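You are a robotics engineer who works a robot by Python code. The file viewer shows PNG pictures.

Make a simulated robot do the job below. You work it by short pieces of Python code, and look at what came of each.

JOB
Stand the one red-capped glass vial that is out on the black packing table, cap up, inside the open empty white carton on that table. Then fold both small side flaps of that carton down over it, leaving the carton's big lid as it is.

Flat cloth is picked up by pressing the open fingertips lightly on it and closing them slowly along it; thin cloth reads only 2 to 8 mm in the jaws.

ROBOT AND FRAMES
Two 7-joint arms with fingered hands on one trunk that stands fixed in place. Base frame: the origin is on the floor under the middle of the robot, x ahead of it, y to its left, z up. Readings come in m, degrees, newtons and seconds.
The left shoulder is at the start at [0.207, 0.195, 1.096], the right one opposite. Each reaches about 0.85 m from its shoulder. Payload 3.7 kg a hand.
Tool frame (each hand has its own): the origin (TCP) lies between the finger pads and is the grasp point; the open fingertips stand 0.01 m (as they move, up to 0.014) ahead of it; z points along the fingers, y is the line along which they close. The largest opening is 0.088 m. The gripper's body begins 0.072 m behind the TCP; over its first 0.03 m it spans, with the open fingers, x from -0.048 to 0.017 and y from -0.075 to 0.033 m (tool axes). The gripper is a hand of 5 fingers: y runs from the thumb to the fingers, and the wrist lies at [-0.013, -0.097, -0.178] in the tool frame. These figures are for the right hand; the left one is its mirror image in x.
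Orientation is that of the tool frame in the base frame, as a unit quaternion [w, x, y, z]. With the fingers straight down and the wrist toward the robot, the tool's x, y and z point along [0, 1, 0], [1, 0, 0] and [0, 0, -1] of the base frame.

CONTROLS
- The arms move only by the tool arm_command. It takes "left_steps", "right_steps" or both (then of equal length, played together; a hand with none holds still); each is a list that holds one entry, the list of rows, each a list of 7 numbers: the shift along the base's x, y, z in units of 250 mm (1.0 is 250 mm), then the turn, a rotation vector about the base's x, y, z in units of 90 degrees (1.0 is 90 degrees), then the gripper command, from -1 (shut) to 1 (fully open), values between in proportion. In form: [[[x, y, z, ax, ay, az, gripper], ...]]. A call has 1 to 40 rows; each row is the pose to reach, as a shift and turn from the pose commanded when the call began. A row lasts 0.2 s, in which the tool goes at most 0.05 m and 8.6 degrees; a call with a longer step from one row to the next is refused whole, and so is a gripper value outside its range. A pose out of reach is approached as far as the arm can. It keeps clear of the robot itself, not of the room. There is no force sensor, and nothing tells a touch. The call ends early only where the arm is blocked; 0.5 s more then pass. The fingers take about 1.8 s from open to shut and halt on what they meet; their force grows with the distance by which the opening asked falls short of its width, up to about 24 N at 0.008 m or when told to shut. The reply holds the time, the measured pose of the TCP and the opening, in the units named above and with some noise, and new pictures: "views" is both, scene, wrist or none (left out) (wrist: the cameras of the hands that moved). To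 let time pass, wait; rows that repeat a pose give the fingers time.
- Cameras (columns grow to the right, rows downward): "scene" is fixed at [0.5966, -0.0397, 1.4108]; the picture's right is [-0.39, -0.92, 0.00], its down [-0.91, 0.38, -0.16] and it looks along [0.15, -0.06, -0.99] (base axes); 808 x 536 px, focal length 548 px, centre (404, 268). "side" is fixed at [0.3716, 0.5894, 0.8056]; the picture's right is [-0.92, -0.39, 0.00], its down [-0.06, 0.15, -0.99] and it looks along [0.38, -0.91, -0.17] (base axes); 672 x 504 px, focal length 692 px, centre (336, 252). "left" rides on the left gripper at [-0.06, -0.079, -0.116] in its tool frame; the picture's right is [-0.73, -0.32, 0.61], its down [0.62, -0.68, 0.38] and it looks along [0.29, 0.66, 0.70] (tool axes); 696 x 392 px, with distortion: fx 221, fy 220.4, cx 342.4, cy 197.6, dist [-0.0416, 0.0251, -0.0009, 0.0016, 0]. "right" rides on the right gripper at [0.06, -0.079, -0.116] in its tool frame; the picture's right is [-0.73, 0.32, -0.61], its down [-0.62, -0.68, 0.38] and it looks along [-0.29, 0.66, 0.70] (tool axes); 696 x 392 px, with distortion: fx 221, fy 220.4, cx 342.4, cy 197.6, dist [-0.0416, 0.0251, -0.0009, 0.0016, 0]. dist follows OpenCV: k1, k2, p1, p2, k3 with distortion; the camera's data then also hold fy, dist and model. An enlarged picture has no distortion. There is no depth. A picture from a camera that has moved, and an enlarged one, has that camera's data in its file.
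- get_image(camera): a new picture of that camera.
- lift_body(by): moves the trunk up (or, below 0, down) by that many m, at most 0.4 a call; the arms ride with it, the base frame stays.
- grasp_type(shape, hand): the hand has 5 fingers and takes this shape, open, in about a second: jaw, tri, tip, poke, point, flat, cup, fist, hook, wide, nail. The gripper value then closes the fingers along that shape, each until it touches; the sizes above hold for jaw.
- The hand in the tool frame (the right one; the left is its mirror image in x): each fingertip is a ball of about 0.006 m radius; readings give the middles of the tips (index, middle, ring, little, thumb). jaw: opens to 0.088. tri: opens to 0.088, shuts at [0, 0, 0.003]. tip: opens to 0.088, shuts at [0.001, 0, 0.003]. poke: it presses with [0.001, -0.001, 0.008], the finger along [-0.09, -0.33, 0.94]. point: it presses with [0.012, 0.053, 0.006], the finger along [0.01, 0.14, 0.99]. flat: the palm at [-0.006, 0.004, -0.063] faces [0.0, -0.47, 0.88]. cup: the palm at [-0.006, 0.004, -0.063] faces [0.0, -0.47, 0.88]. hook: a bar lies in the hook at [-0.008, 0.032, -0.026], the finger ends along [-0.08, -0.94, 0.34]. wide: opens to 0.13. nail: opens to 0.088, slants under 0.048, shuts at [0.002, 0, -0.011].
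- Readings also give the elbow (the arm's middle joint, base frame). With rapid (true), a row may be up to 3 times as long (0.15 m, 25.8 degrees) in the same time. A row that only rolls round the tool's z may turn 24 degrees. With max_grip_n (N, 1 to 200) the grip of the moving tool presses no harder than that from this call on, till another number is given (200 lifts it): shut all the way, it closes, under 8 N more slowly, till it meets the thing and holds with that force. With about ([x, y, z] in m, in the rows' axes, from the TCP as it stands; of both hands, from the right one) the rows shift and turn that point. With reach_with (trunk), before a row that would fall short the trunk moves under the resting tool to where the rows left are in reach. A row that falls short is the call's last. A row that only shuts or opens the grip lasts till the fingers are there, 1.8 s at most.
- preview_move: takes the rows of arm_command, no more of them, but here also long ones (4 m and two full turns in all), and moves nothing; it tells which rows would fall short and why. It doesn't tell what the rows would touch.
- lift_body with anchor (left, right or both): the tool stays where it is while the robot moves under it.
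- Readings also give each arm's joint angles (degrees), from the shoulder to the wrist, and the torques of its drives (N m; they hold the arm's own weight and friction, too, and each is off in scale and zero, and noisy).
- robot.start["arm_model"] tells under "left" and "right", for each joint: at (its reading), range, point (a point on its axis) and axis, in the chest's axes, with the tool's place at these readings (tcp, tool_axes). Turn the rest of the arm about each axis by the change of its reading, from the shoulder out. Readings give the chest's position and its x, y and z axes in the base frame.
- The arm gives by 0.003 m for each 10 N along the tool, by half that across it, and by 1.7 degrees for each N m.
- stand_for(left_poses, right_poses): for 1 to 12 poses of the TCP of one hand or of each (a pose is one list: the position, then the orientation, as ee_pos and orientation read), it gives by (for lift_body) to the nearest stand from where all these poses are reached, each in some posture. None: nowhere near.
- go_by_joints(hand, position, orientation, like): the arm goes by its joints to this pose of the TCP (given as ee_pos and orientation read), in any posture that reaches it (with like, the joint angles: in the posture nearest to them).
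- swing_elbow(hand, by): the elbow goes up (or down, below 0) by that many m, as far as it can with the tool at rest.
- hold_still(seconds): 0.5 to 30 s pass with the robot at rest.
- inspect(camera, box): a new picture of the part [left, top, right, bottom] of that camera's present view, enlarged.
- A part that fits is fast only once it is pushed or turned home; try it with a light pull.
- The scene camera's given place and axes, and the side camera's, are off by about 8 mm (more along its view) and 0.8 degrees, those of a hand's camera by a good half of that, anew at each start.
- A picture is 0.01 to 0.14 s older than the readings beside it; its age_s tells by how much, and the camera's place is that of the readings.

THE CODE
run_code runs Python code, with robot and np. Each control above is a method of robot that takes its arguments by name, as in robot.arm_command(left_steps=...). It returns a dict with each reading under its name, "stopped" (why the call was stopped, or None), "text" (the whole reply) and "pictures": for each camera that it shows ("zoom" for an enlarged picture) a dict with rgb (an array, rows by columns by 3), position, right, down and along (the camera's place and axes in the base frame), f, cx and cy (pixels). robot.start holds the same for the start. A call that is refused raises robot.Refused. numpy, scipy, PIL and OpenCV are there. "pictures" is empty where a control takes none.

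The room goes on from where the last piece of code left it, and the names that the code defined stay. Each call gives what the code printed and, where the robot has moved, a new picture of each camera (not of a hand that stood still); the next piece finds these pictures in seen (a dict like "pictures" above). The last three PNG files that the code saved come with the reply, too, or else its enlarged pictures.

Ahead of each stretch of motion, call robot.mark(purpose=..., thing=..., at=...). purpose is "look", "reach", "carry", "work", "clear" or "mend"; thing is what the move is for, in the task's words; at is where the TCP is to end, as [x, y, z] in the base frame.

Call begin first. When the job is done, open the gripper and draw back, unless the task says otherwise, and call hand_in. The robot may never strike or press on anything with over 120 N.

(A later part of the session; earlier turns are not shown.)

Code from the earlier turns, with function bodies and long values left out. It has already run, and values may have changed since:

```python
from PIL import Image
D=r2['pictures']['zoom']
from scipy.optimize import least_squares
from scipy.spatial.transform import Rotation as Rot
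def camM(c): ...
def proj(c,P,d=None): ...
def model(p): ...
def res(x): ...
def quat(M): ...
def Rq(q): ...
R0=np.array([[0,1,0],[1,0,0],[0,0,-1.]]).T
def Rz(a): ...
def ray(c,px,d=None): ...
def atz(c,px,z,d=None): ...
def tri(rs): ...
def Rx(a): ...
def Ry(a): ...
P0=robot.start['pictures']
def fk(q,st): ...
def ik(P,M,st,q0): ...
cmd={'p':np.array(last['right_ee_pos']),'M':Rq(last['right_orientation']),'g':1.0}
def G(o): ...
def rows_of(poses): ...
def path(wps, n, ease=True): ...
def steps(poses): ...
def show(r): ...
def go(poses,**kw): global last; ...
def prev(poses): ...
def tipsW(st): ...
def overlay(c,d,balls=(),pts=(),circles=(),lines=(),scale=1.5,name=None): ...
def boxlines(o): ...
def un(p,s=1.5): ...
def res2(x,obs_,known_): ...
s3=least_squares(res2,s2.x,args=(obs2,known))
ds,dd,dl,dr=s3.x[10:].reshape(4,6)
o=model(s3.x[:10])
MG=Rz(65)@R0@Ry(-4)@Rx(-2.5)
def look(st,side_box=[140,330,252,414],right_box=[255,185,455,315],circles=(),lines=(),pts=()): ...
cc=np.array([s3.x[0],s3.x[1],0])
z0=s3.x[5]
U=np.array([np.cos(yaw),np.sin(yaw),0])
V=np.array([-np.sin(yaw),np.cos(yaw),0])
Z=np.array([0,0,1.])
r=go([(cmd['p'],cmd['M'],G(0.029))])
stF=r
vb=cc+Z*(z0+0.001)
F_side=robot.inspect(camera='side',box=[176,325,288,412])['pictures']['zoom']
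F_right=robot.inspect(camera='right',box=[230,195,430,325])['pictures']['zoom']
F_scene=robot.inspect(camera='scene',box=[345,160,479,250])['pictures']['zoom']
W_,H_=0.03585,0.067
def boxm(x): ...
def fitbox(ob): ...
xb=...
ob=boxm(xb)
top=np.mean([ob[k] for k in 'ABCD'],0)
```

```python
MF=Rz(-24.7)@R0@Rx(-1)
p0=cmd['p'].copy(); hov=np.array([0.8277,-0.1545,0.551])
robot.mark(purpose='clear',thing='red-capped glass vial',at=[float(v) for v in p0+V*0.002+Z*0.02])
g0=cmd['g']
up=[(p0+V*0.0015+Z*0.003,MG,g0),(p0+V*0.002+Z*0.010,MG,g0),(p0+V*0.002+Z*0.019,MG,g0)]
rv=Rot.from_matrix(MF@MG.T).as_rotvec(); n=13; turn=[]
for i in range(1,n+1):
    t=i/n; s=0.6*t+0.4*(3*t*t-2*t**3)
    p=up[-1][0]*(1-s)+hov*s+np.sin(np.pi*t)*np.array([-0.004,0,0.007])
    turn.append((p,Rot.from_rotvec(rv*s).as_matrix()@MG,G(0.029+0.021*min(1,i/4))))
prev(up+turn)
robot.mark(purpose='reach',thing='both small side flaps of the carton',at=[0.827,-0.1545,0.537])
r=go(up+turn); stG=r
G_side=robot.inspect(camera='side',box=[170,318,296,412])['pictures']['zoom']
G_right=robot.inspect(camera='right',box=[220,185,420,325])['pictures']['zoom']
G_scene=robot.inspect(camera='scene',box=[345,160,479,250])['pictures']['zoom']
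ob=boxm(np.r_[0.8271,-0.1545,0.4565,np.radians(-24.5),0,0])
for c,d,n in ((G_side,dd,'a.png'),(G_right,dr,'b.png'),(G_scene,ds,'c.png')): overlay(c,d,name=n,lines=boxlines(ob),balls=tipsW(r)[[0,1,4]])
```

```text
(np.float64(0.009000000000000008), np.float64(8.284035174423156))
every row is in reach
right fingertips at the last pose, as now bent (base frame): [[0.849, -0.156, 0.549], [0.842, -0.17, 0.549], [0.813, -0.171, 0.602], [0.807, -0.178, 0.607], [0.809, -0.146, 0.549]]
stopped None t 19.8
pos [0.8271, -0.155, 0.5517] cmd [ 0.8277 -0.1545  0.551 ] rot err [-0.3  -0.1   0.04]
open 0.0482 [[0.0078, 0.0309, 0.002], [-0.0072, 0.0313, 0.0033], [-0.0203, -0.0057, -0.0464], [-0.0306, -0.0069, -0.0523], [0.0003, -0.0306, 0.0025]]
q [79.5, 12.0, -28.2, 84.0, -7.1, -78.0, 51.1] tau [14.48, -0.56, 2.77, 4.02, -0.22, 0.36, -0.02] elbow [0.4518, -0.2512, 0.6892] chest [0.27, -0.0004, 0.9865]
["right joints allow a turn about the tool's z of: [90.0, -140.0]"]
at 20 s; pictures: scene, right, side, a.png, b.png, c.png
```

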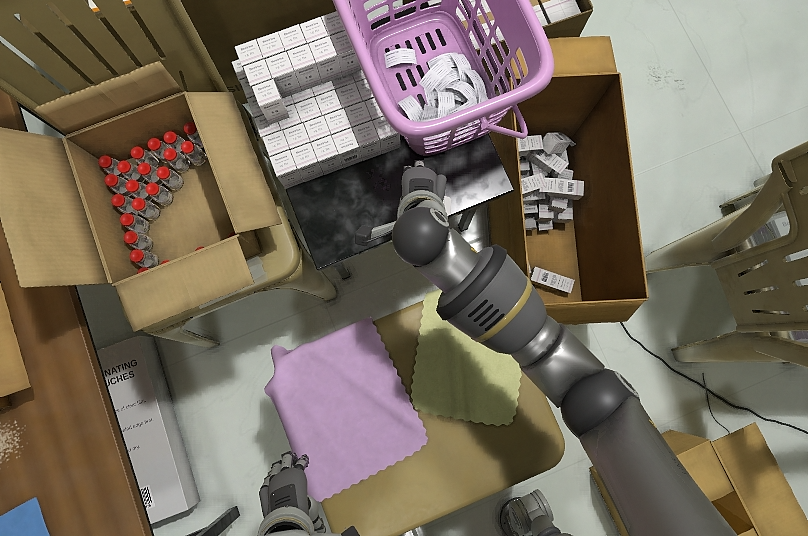

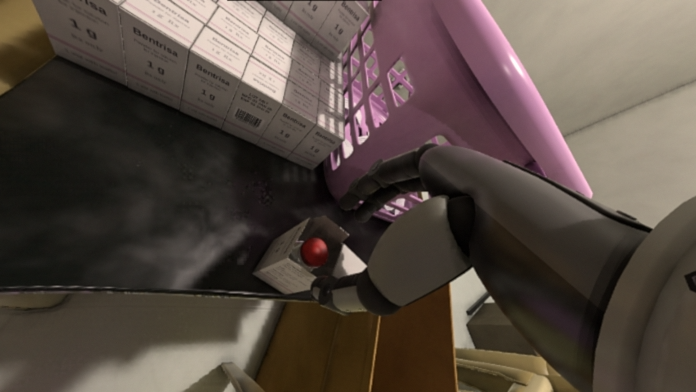

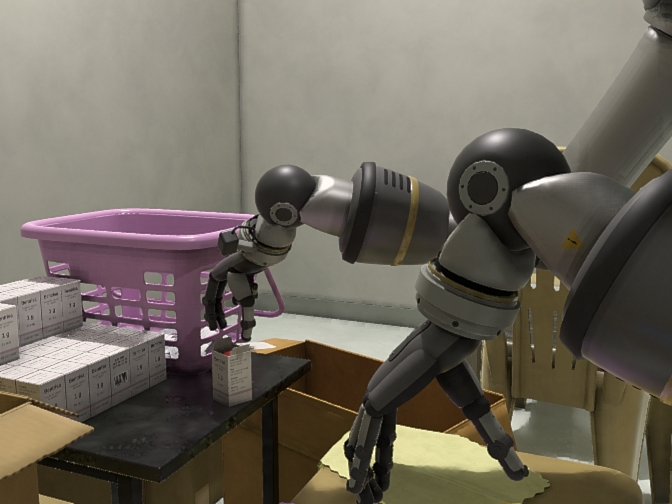

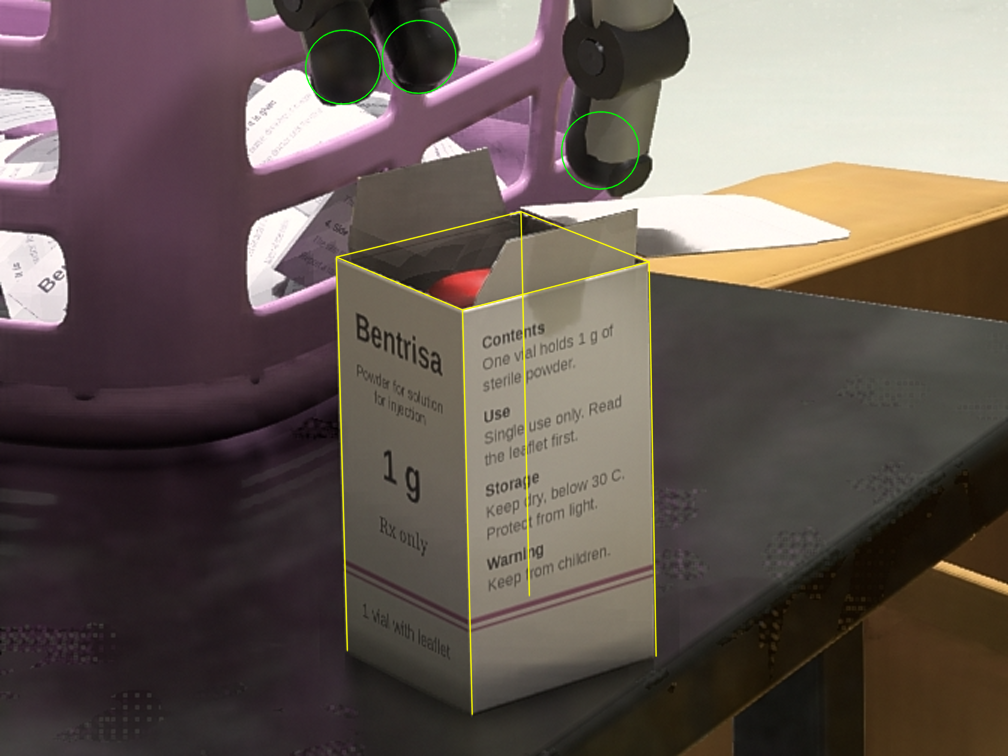

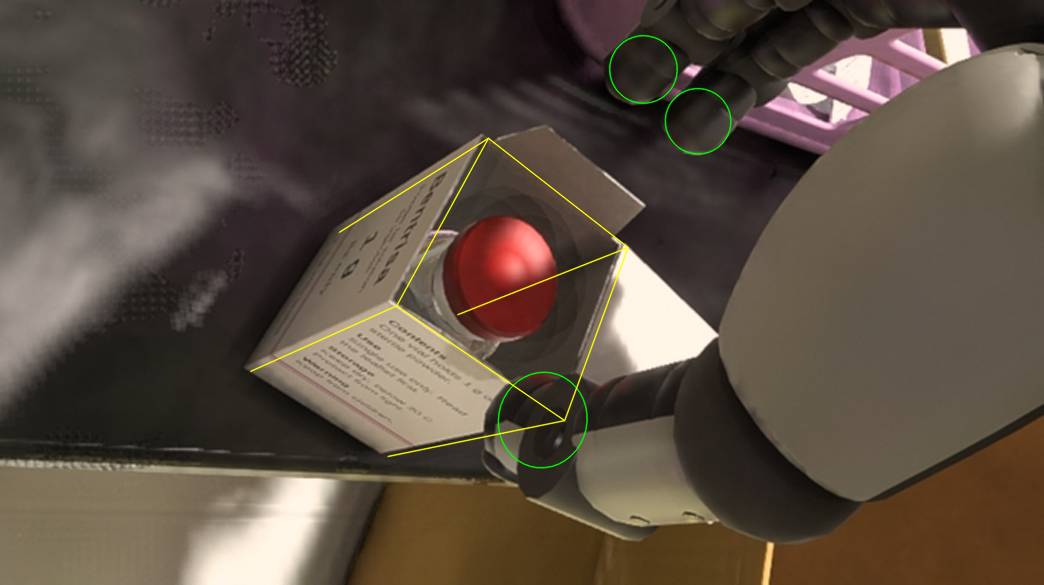

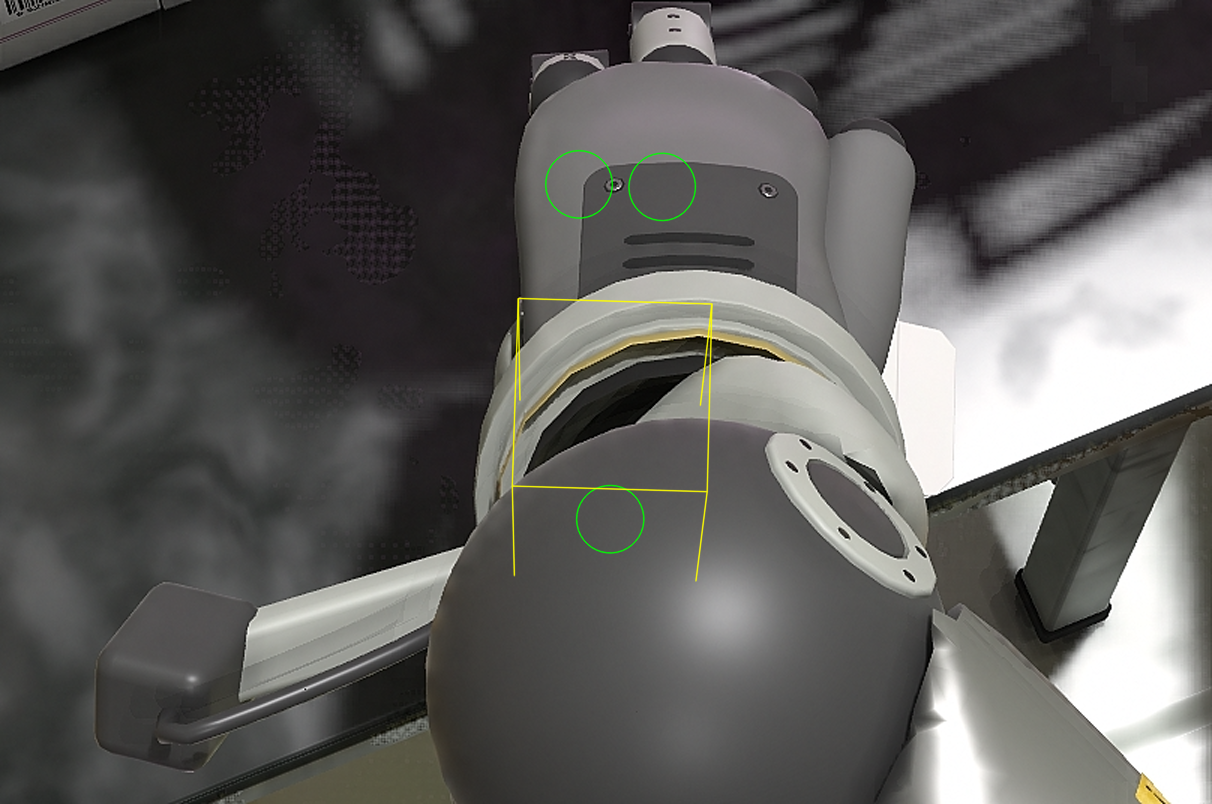

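```python
pc=np.array([0.8276,-0.1542,0.0]); zr=0.5235
def Ph(h): return pc+Z*(zr+h+0.0027-0.0007)
robot.mark(purpose='work',thing='fold both small side flaps of the carton',at=[0.827,-0.1545,0.531])
g0=cmd['g']
pp=[(Ph(0.021),MF,g0),(Ph(0.015),MF,g0),(Ph(0.0108),MF,g0),(Ph(0.0100),MF,G(0.044)),(Ph(0.0100),MF,G(0.039)),(Ph(0.0103),MF,G(0.034)),(Ph(0.0107),MF,G(0.029)),(Ph(0.011),MF,G(0.024)),(Ph(0.0108),MF,G(0.019))]
r=go(pp); stH=r
def look2(st,ob,balls=True):
    a=robot.inspect(camera='side',box=[178,322,290,410])['pictures']['zoom'];b=robot.inspect(camera='right',box=[240,185,420,305])['pictures']['zoom']
    T=tipsW(st)[[0,1,4]];top=np.mean([ob[k] for k in 'ABCD'],0);print('tips (u,v,h) mm',(np.c_[(T-top)@U,(T-top)@V,(T-top)@Z]*1000).round(1))
    overlay(a,dd,balls=T if balls else (),lines=boxlines(ob),name='a.png');overlay(b,dr,balls=T if balls else (),lines=boxlines(ob),name='b.png')
    return a,b
H_side,H_right=look2(stH,ob)
```

```text
stopped None t 24.2
pos [0.8266, -0.1543, 0.5375] cmd [ 0.8276 -0.1542  0.5363] rot err [-0.3  -0.1   0.04]
open 0.0199 [[0.0066, 0.015, 0.0023], [-0.0083, 0.0149, 0.0031], [-0.0206, -0.0065, -0.0472], [-0.0306, -0.0069, -0.0523], [0.0, -0.0151, 0.0018]]
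q [79.3, 12.3, -29.3, 81.8, -7.2, -75.7, 52.7] tau [13.91, -0.39, 2.54, 4.25, -0.27, 0.28, 0.01] elbow [0.4516, -0.251, 0.6909] chest [0.2701, -0.0004, 0.9866]
["right joints allow a turn about the tool's z of: [90.0, -130.0]"]
tips (u,v,h) mm [[ 14.5   6.6  12. ]
 [ 14.5  -8.3  11.2]
 [-15.6  -0.1  11.9]]
at 24 s; pictures: scene, right, side, a.png, b.png
```

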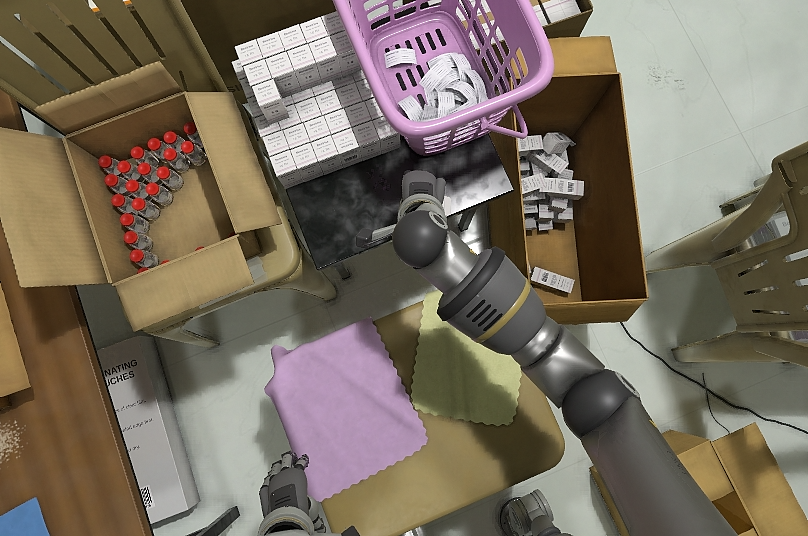

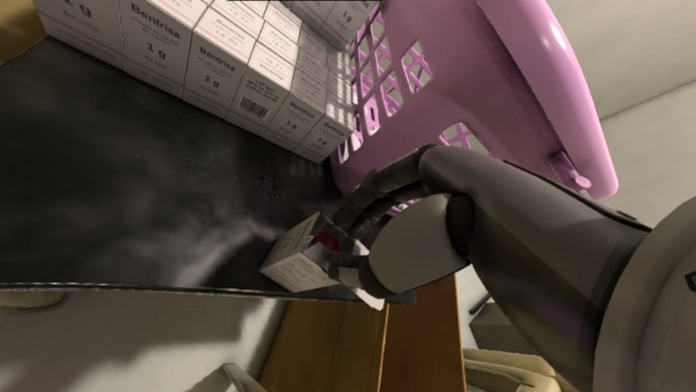

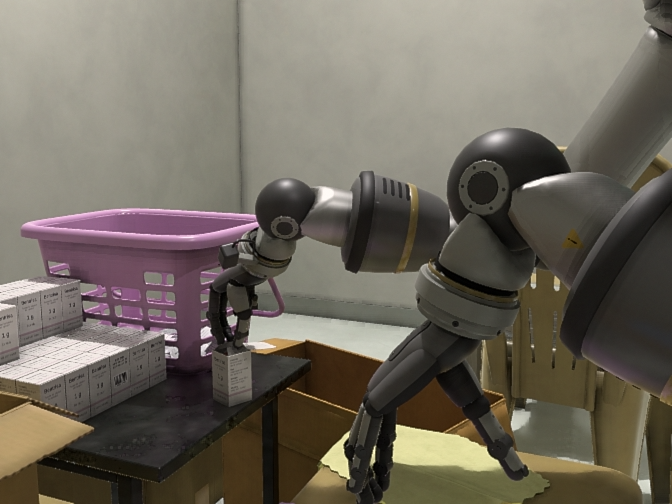

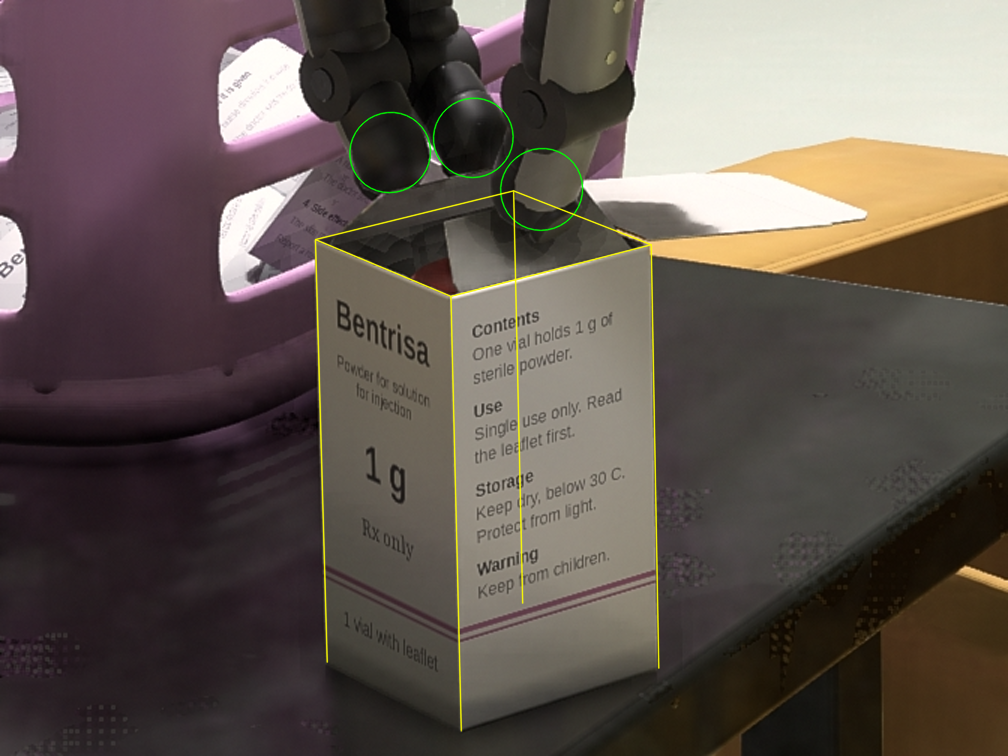

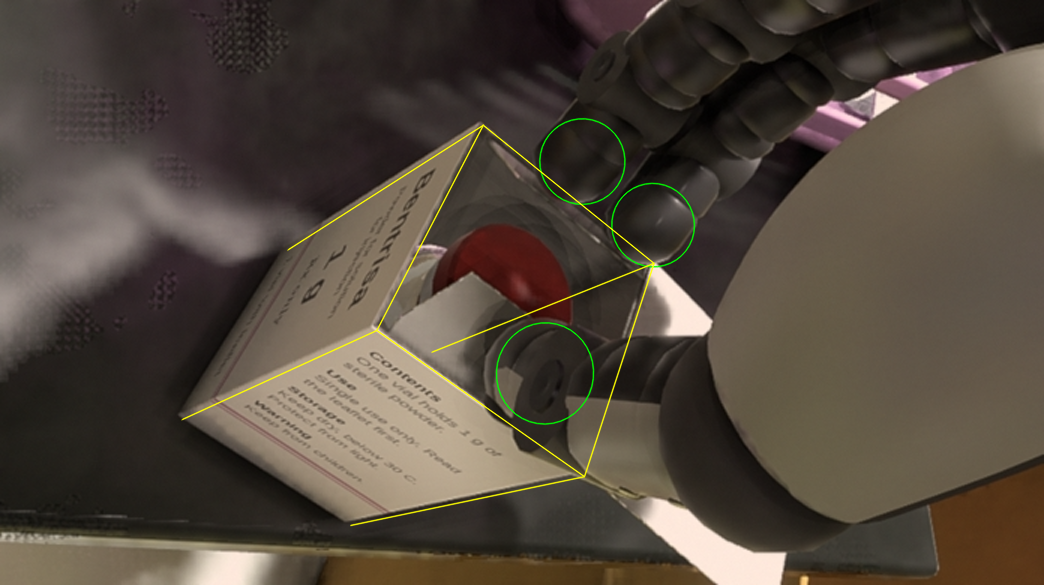

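```python
pc=pc+U*0.0004+V*0.0004
pp=[(Ph(0.0098),MF,G(0.0145)),(Ph(0.0083),MF,G(0.010)),(Ph(0.0068),MF,G(0.006)),(Ph(0.0052),MF,G(0.006)),(Ph(0.0037),MF,G(0.006))]
r=go(pp); stI=r
I_side,I_right=look2(stI,ob,balls=False)
```

```text
stopped None t 25.6
pos [0.8274, -0.154, 0.5306] cmd [ 0.8281 -0.154   0.5292] rot err [-0.3  -0.1   0.04]
open 0.0069 [[0.0066, 0.0062, 0.002], [-0.0069, 0.0049, 0.0023], [-0.0215, -0.0065, -0.0493], [-0.0301, -0.0077, -0.0551], [0.0017, -0.0025, 0.0]]
q [79.2, 12.0, -29.4, 80.6, -7.5, -74.5, 53.0] tau [13.09, -0.6, 2.41, 4.04, -0.24, 0.21, 0.02] elbow [0.4489, -0.25, 0.6897] chest [0.27, -0.0004, 0.9867]
["right joints allow a turn about the tool's z of: [80.0, -130.0]"]
tips (u,v,h) mm [[ 6.3  7.2  5.2]
 [ 5.  -6.3  4.9]
 [-2.4  2.3  7. ]]
at 26 s; pictures: scene, right, side, a.png, b.png
```

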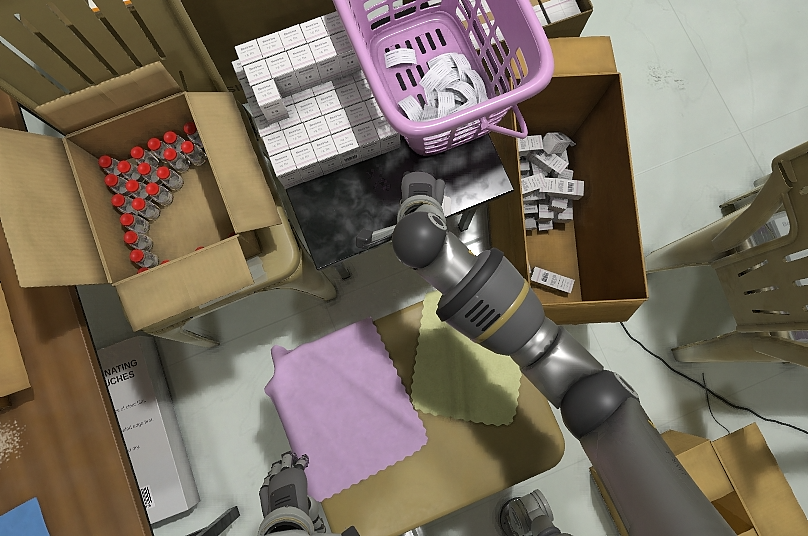

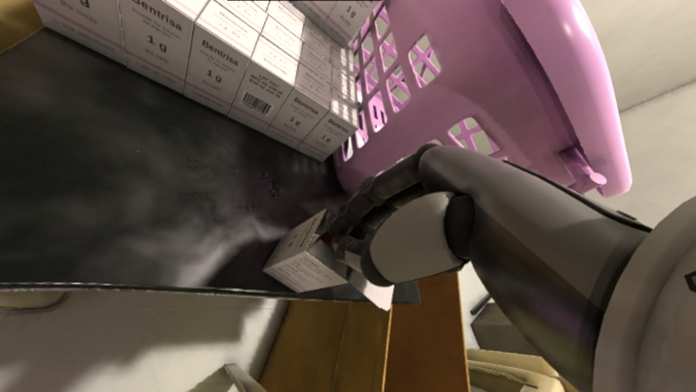

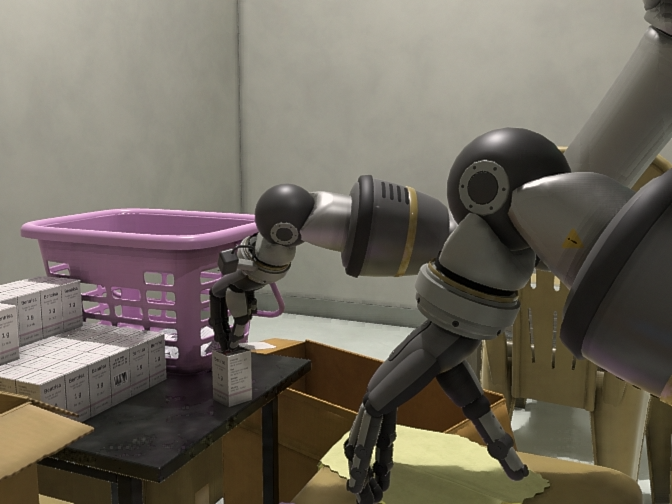

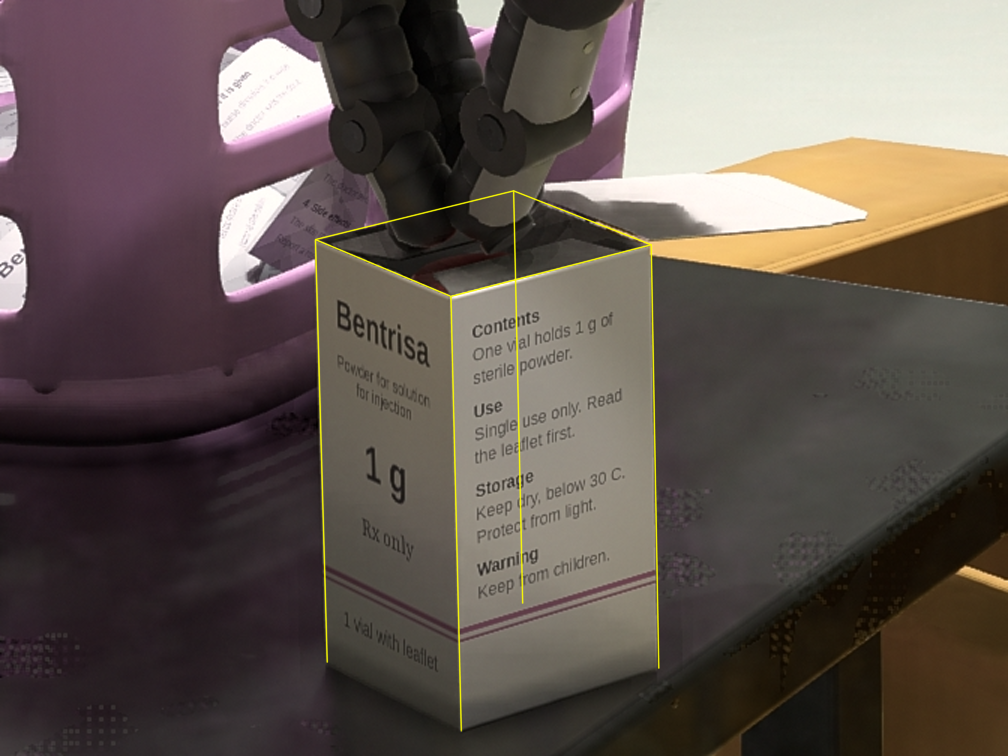

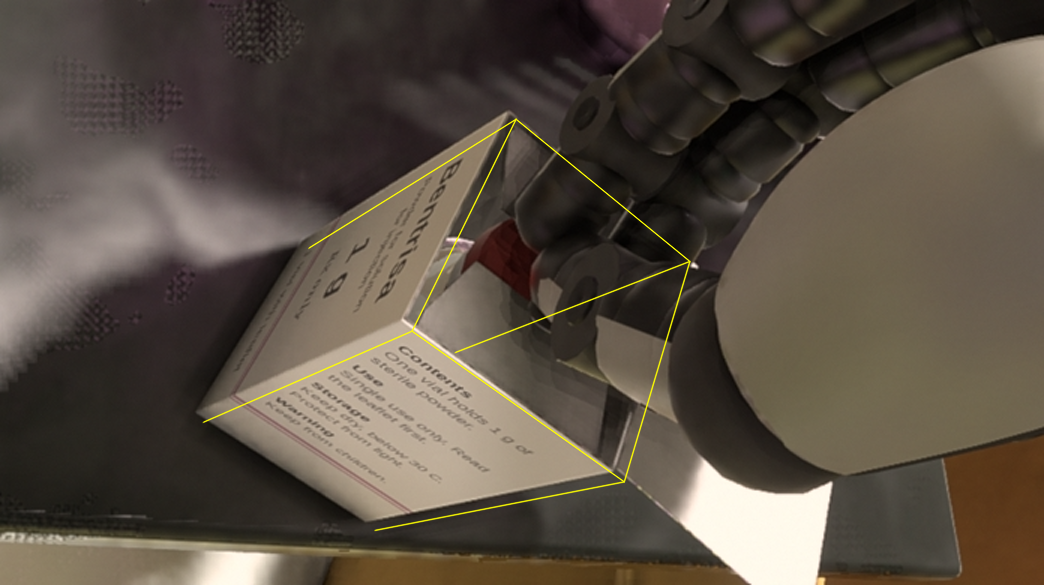

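```python
top=np.mean([ob[k] for k in 'ABCD'],0)
c0=np.array([s3.x[0],s3.x[1],0.5235])
for nm,P in (('far',[0.8499,-0.1485,0.5355]),('far',[0.8396,-0.1714,0.5348]),('near',[0.8119,-0.1302,0.5347]),('near',[0.8016,-0.1541,0.5338])):
    q=np.array(P)-c0; print(nm,np.array([q@U,q@V,q@Z])*1000)
def flap(side,ang,Lf=0.0118):
    a=np.radians(ang); h=top+side*U*0.0177; t=h-side*U*Lf*np.cos(a)+Z*Lf*np.sin(a)
    return [h+V*0.016,t+V*0.012,t-V*0.0135,h-V*0.016]
Iz=robot.inspect(camera='side',box=[205,335,261,377])['pictures']['zoom']
Ir=robot.inspect(camera='right',box=[300,205,400,275])['pictures']['zoom']
def bright(c,g=0.6):
    c=dict(c); c['rgb']=(255*(c['rgb']/255.)**g).astype(np.uint8); return c
overlay(bright(Iz),dd,name='a.png'); overlay(bright(Iz),dd,lines=[flap(s,a) for s in (1,-1) for a in (0,)],name='b.png'); overlay(bright(Ir),dr,name='c.png')
for s in (1,-1):
    for a in (-20,-10,0,10,20): print(s,a,(proj(Iz,np.array(flap(s,a))[1:3],dd)*1.5).round(0).tolist())
```

```text
far [19.6453 12.0584 12.    ]
far [ 19.9647 -13.0493  11.3   ]
near [-22.5278  12.624   11.2   ]
near [-21.7867 -13.3904  10.3   ]
1 -20 [[285.0, 339.0], [582.0, 265.0]]
1 -10 [[288.0, 314.0], [586.0, 241.0]]
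1 0 [[289.0, 287.0], [587.0, 214.0]]
1 10 [[287.0, 259.0], [585.0, 186.0]]
1 20 [[282.0, 231.0], [580.0, 159.0]]
-1 -20 [[388.0, 384.0], [687.0, 308.0]]
-1 -10 [[384.0, 355.0], [682.0, 280.0]]
-1 0 [[381.0, 327.0], [680.0, 252.0]]
-1 10 [[382.0, 299.0], [681.0, 225.0]]
-1 20 [[386.0, 274.0], [685.0, 200.0]]
at 26 s; pictures: a.png, b.png, c.png
```

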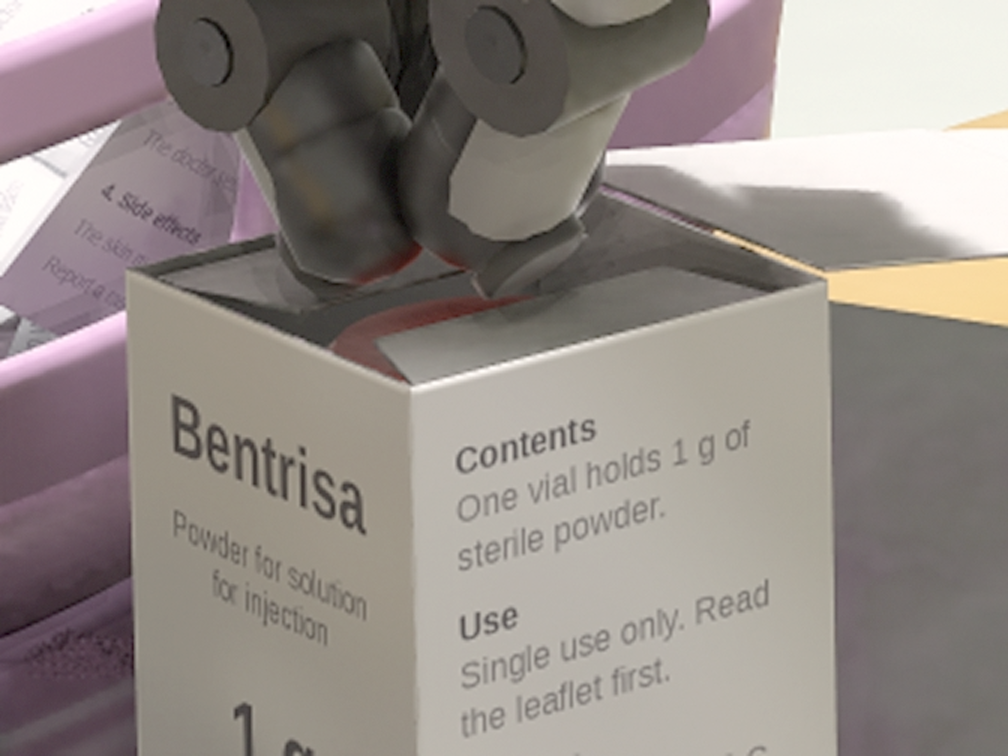

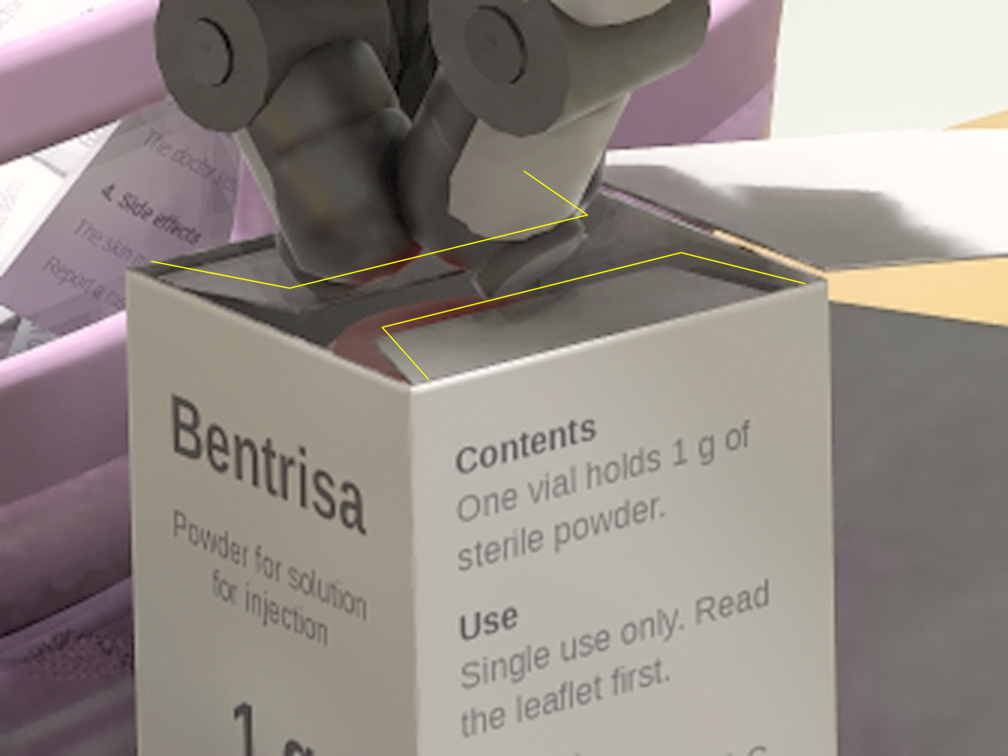

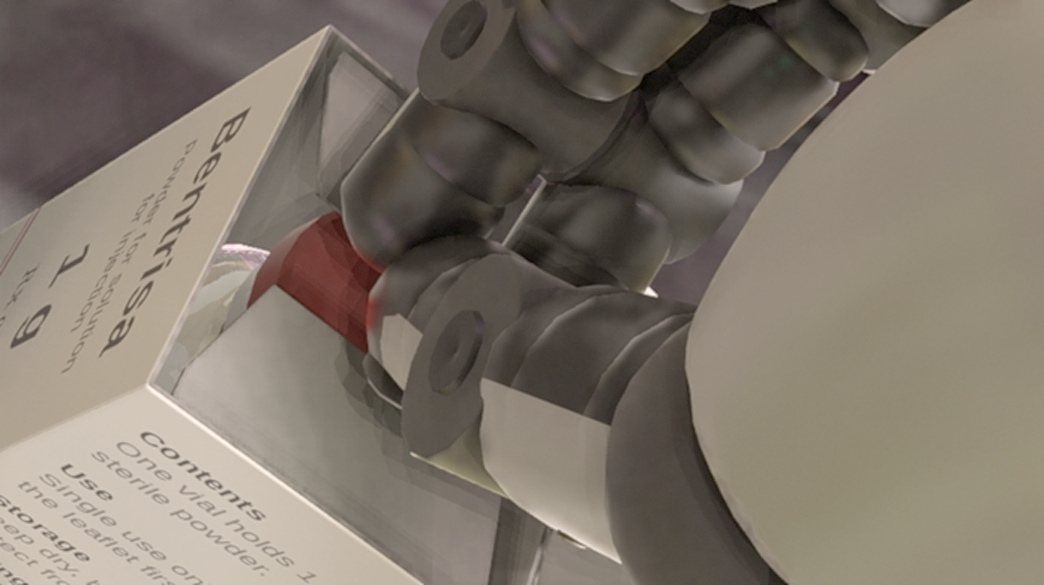

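```python
p0=cmd['p'].copy(); g0=cmd['g']
robot.mark(purpose='clear',thing='side flaps of the carton',at=[float(v) for v in p0+Z*0.02])
r=go([(p0+Z*0.003,MF,g0),(p0+Z*0.009,MF,g0),(p0+Z*0.016,MF,g0),(p0+Z*0.02,MF,g0)]); stJ=r
def look3():
    a=robot.inspect(camera='side',box=[205,335,261,377])['pictures']['zoom']
    b=robot.inspect(camera='right',box=[265,205,385,295])['pictures']['zoom']
    overlay(bright(a),dd,name='a.png'); overlay(bright(b),dr,name='b.png'); return a,b
Jz,Jr=look3()
```

```text
stopped None t 26.8
pos [0.8279, -0.1548, 0.5499] cmd [ 0.8281 -0.154   0.5492] rot err [-0.3  -0.1   0.04]
open 0.0058 [[0.0081, 0.009, 0.0029], [-0.0071, 0.009, 0.0031], [-0.02, -0.0055, -0.0472], [-0.0297, -0.0062, -0.0514], [0.0001, -0.0095, 0.0035]]
q [79.7, 12.3, -28.8, 83.5, -6.9, -77.7, 51.7] tau [14.45, -0.44, 2.65, 4.0, -0.25, 0.37, -0.01] elbow [0.4524, -0.2516, 0.6914] chest [0.2701, -0.0004, 0.9866]
["right joints allow a turn about the tool's z of: [90.0, -140.0]"]
at 27 s; pictures: scene, right, side, a.png, b.png
```

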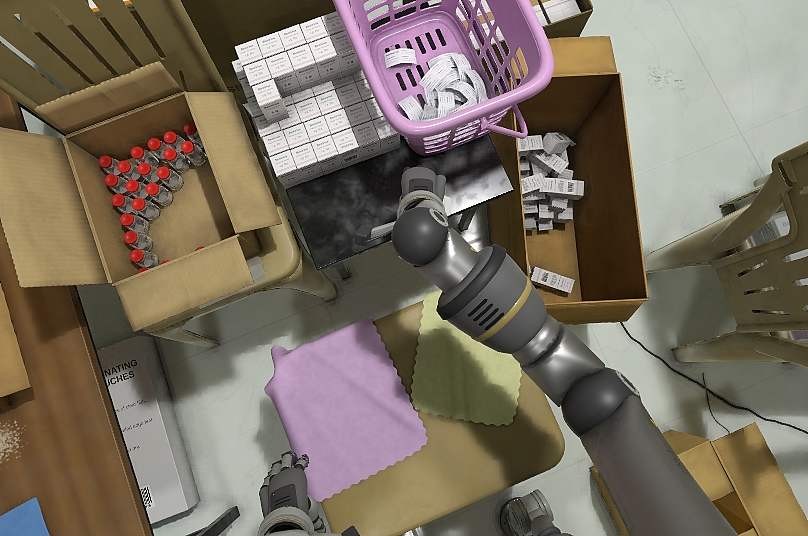

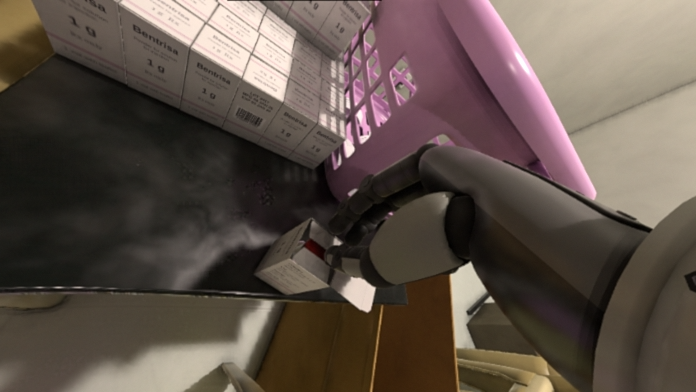

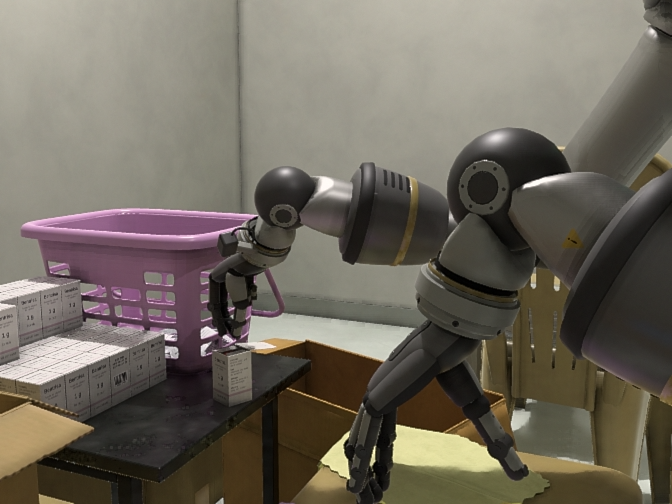

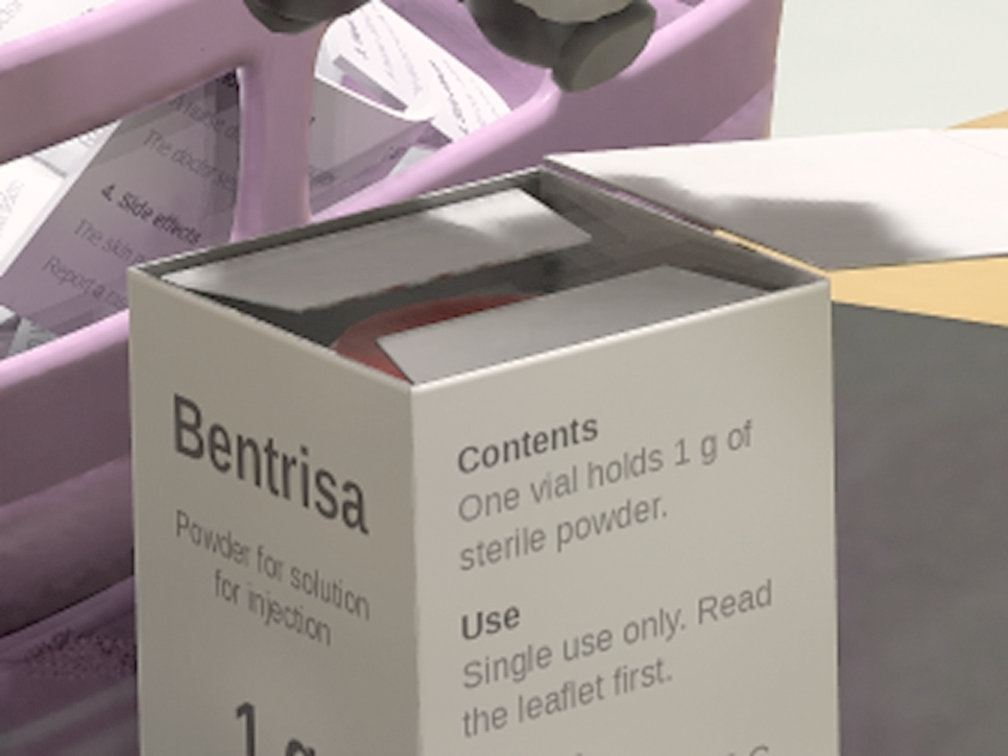

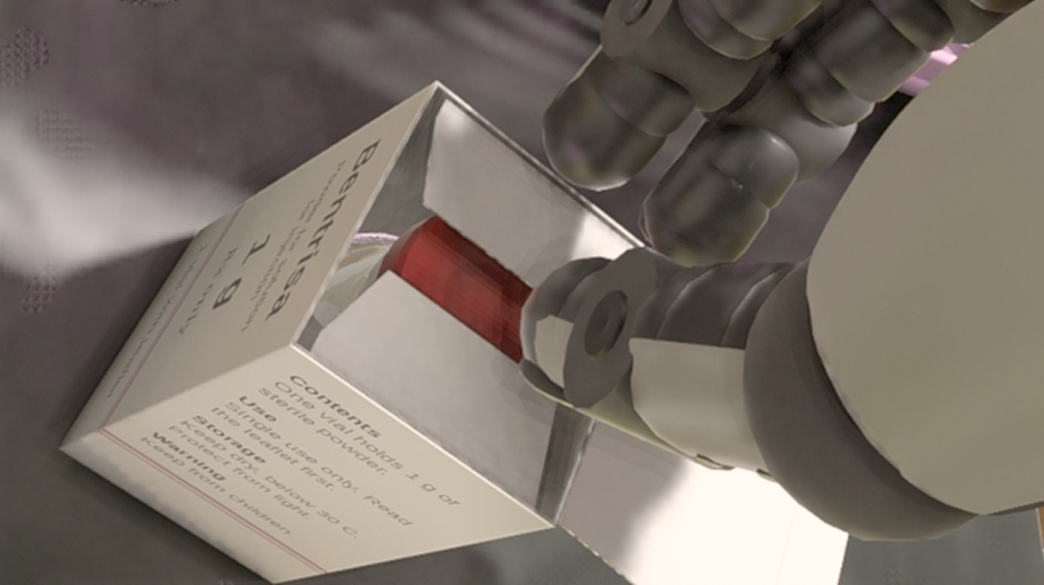

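```python
p0=cmd['p'].copy(); pe=np.array([0.67,-0.25,0.64])
robot.mark(purpose='clear',thing='white carton',at=[float(v) for v in pe])
pp=path([(0.25,p0+[-0.028,-0.008,0.028],MF,G(0.02)),(1,pe,Rz(-10)@R0,1.0)],10); prev(pp)
r=go(pp)
Kz=robot.inspect(camera='scene',box=[340,170,474,260])['pictures']['zoom']
Ks=robot.inspect(camera='side',box=[160,325,300,435])['pictures']['zoom']
Image.fromarray(Kz['rgb']).save('a.png'); Image.fromarray(np.hstack([D['rgb'],Ks['rgb']])).save('b.png')
sc=robot.get_image(camera='scene')['pictures']['scene']['rgb']
Image.fromarray(np.clip(np.abs(sc.astype(int)-P0['scene']['rgb'].astype(int))*3,0,255).astype(np.uint8)).save('c.png')
```

```text
(np.float64(0.027864248716455837), np.float64(2.9556921321971363))
every row is in reach
right fingertips at the last pose, as now bent (base frame): [[0.68, -0.244, 0.638], [0.677, -0.259, 0.638], [0.66, -0.27, 0.688], [0.657, -0.278, 0.693], [0.66, -0.249, 0.637]]
stopped None t 29.3
pos [0.6694, -0.2494, 0.6401] cmd [ 0.67 -0.25  0.64] rot err [-0.25 -0.06  0.02]
open 0.0542 [[0.0086, 0.0334, 0.0025], [-0.0069, 0.0331, 0.0039], [-0.02, -0.0055, -0.0472], [-0.0297, -0.0062, -0.0514], [0.0005, -0.0346, 0.0035]]
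q [55.6, 37.2, -12.4, 128.8, 16.5, -87.7, 39.2] tau [7.97, 4.34, 3.97, 3.52, -0.14, 0.3, 0.08] elbow [0.3231, -0.3905, 0.7051] chest [0.2699, -0.0004, 0.9872]
["right joints allow a turn about the tool's z of: [100.0, -240.0]"]
at 32 s; pictures: scene, right, side, a.png, b.png, c.png
```

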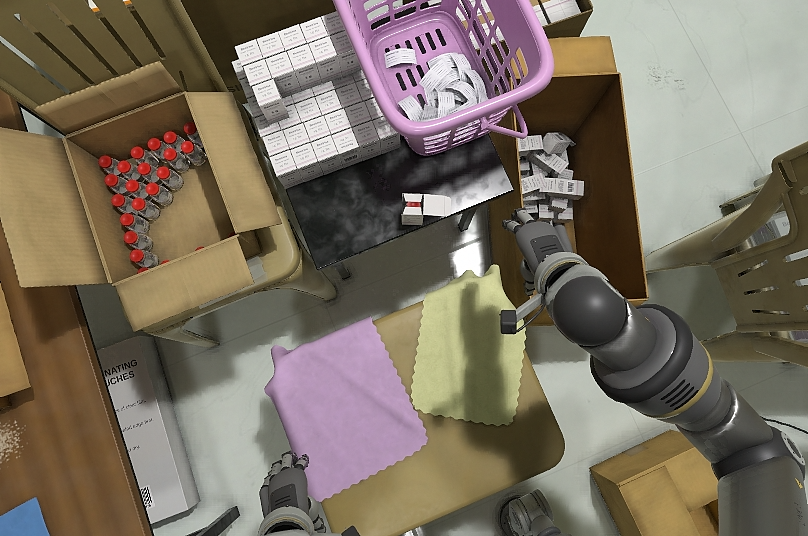

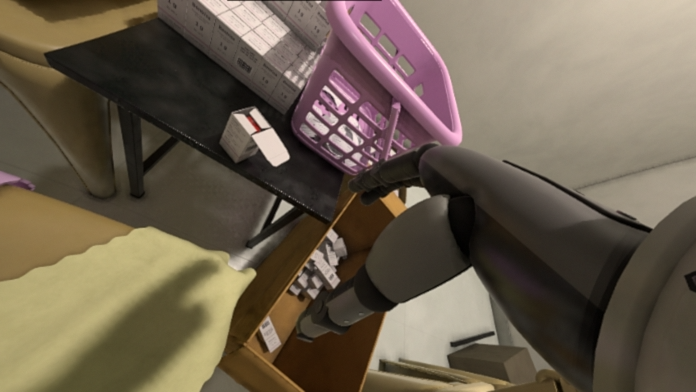

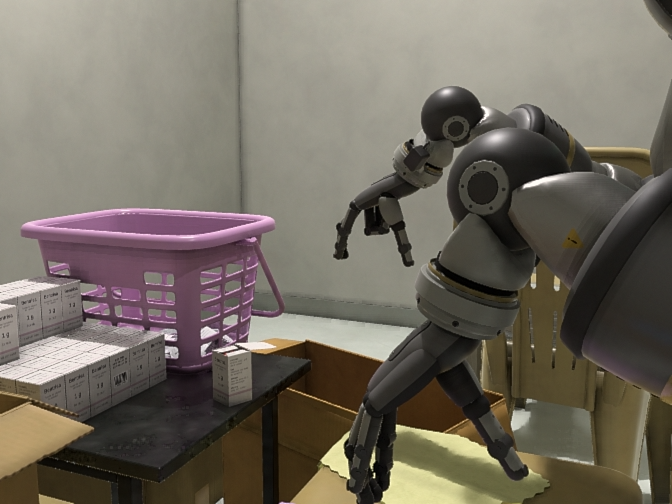

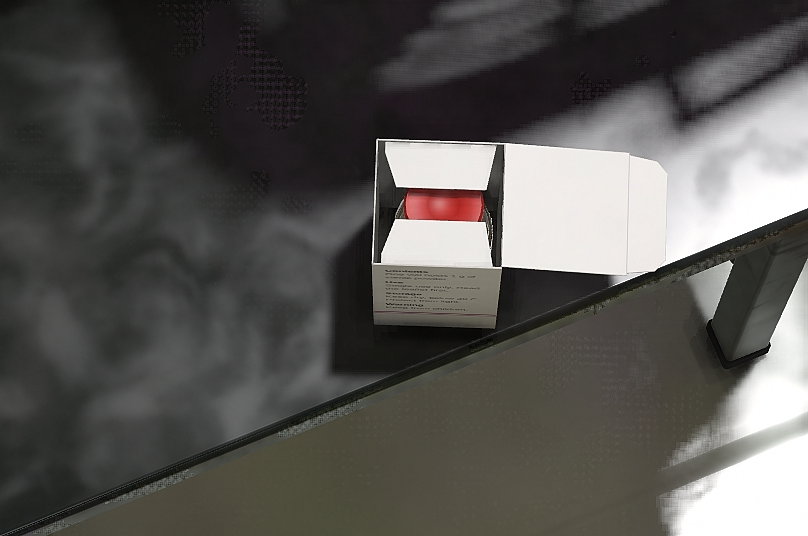

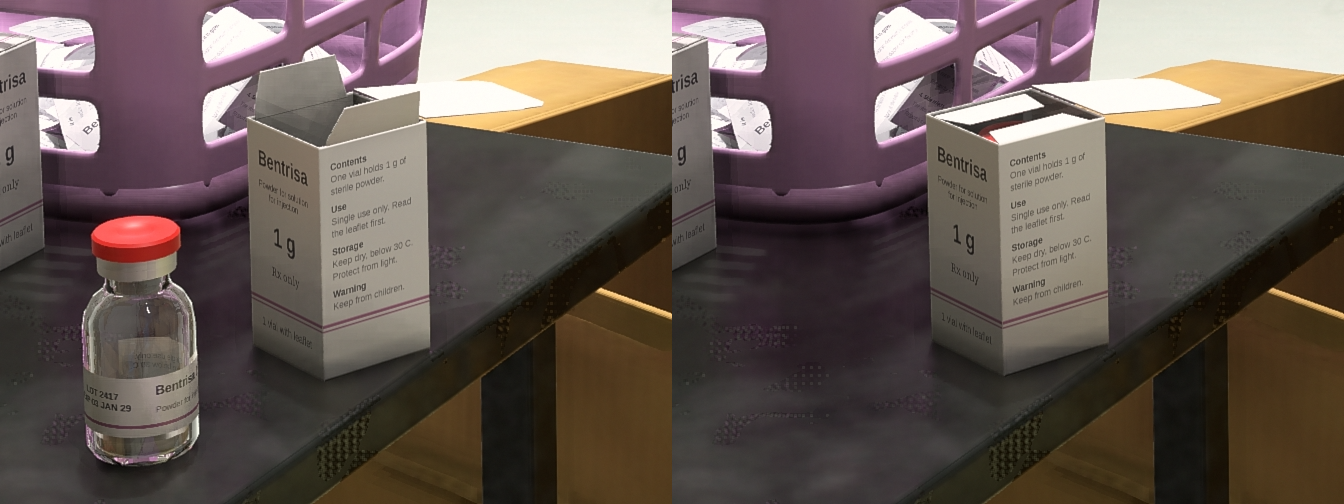

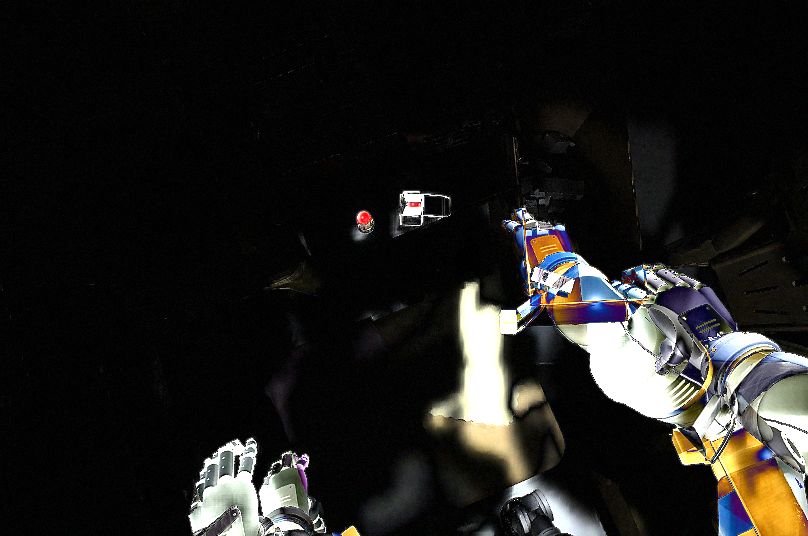

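Request:
hand_in()

```text
Handed in.
```

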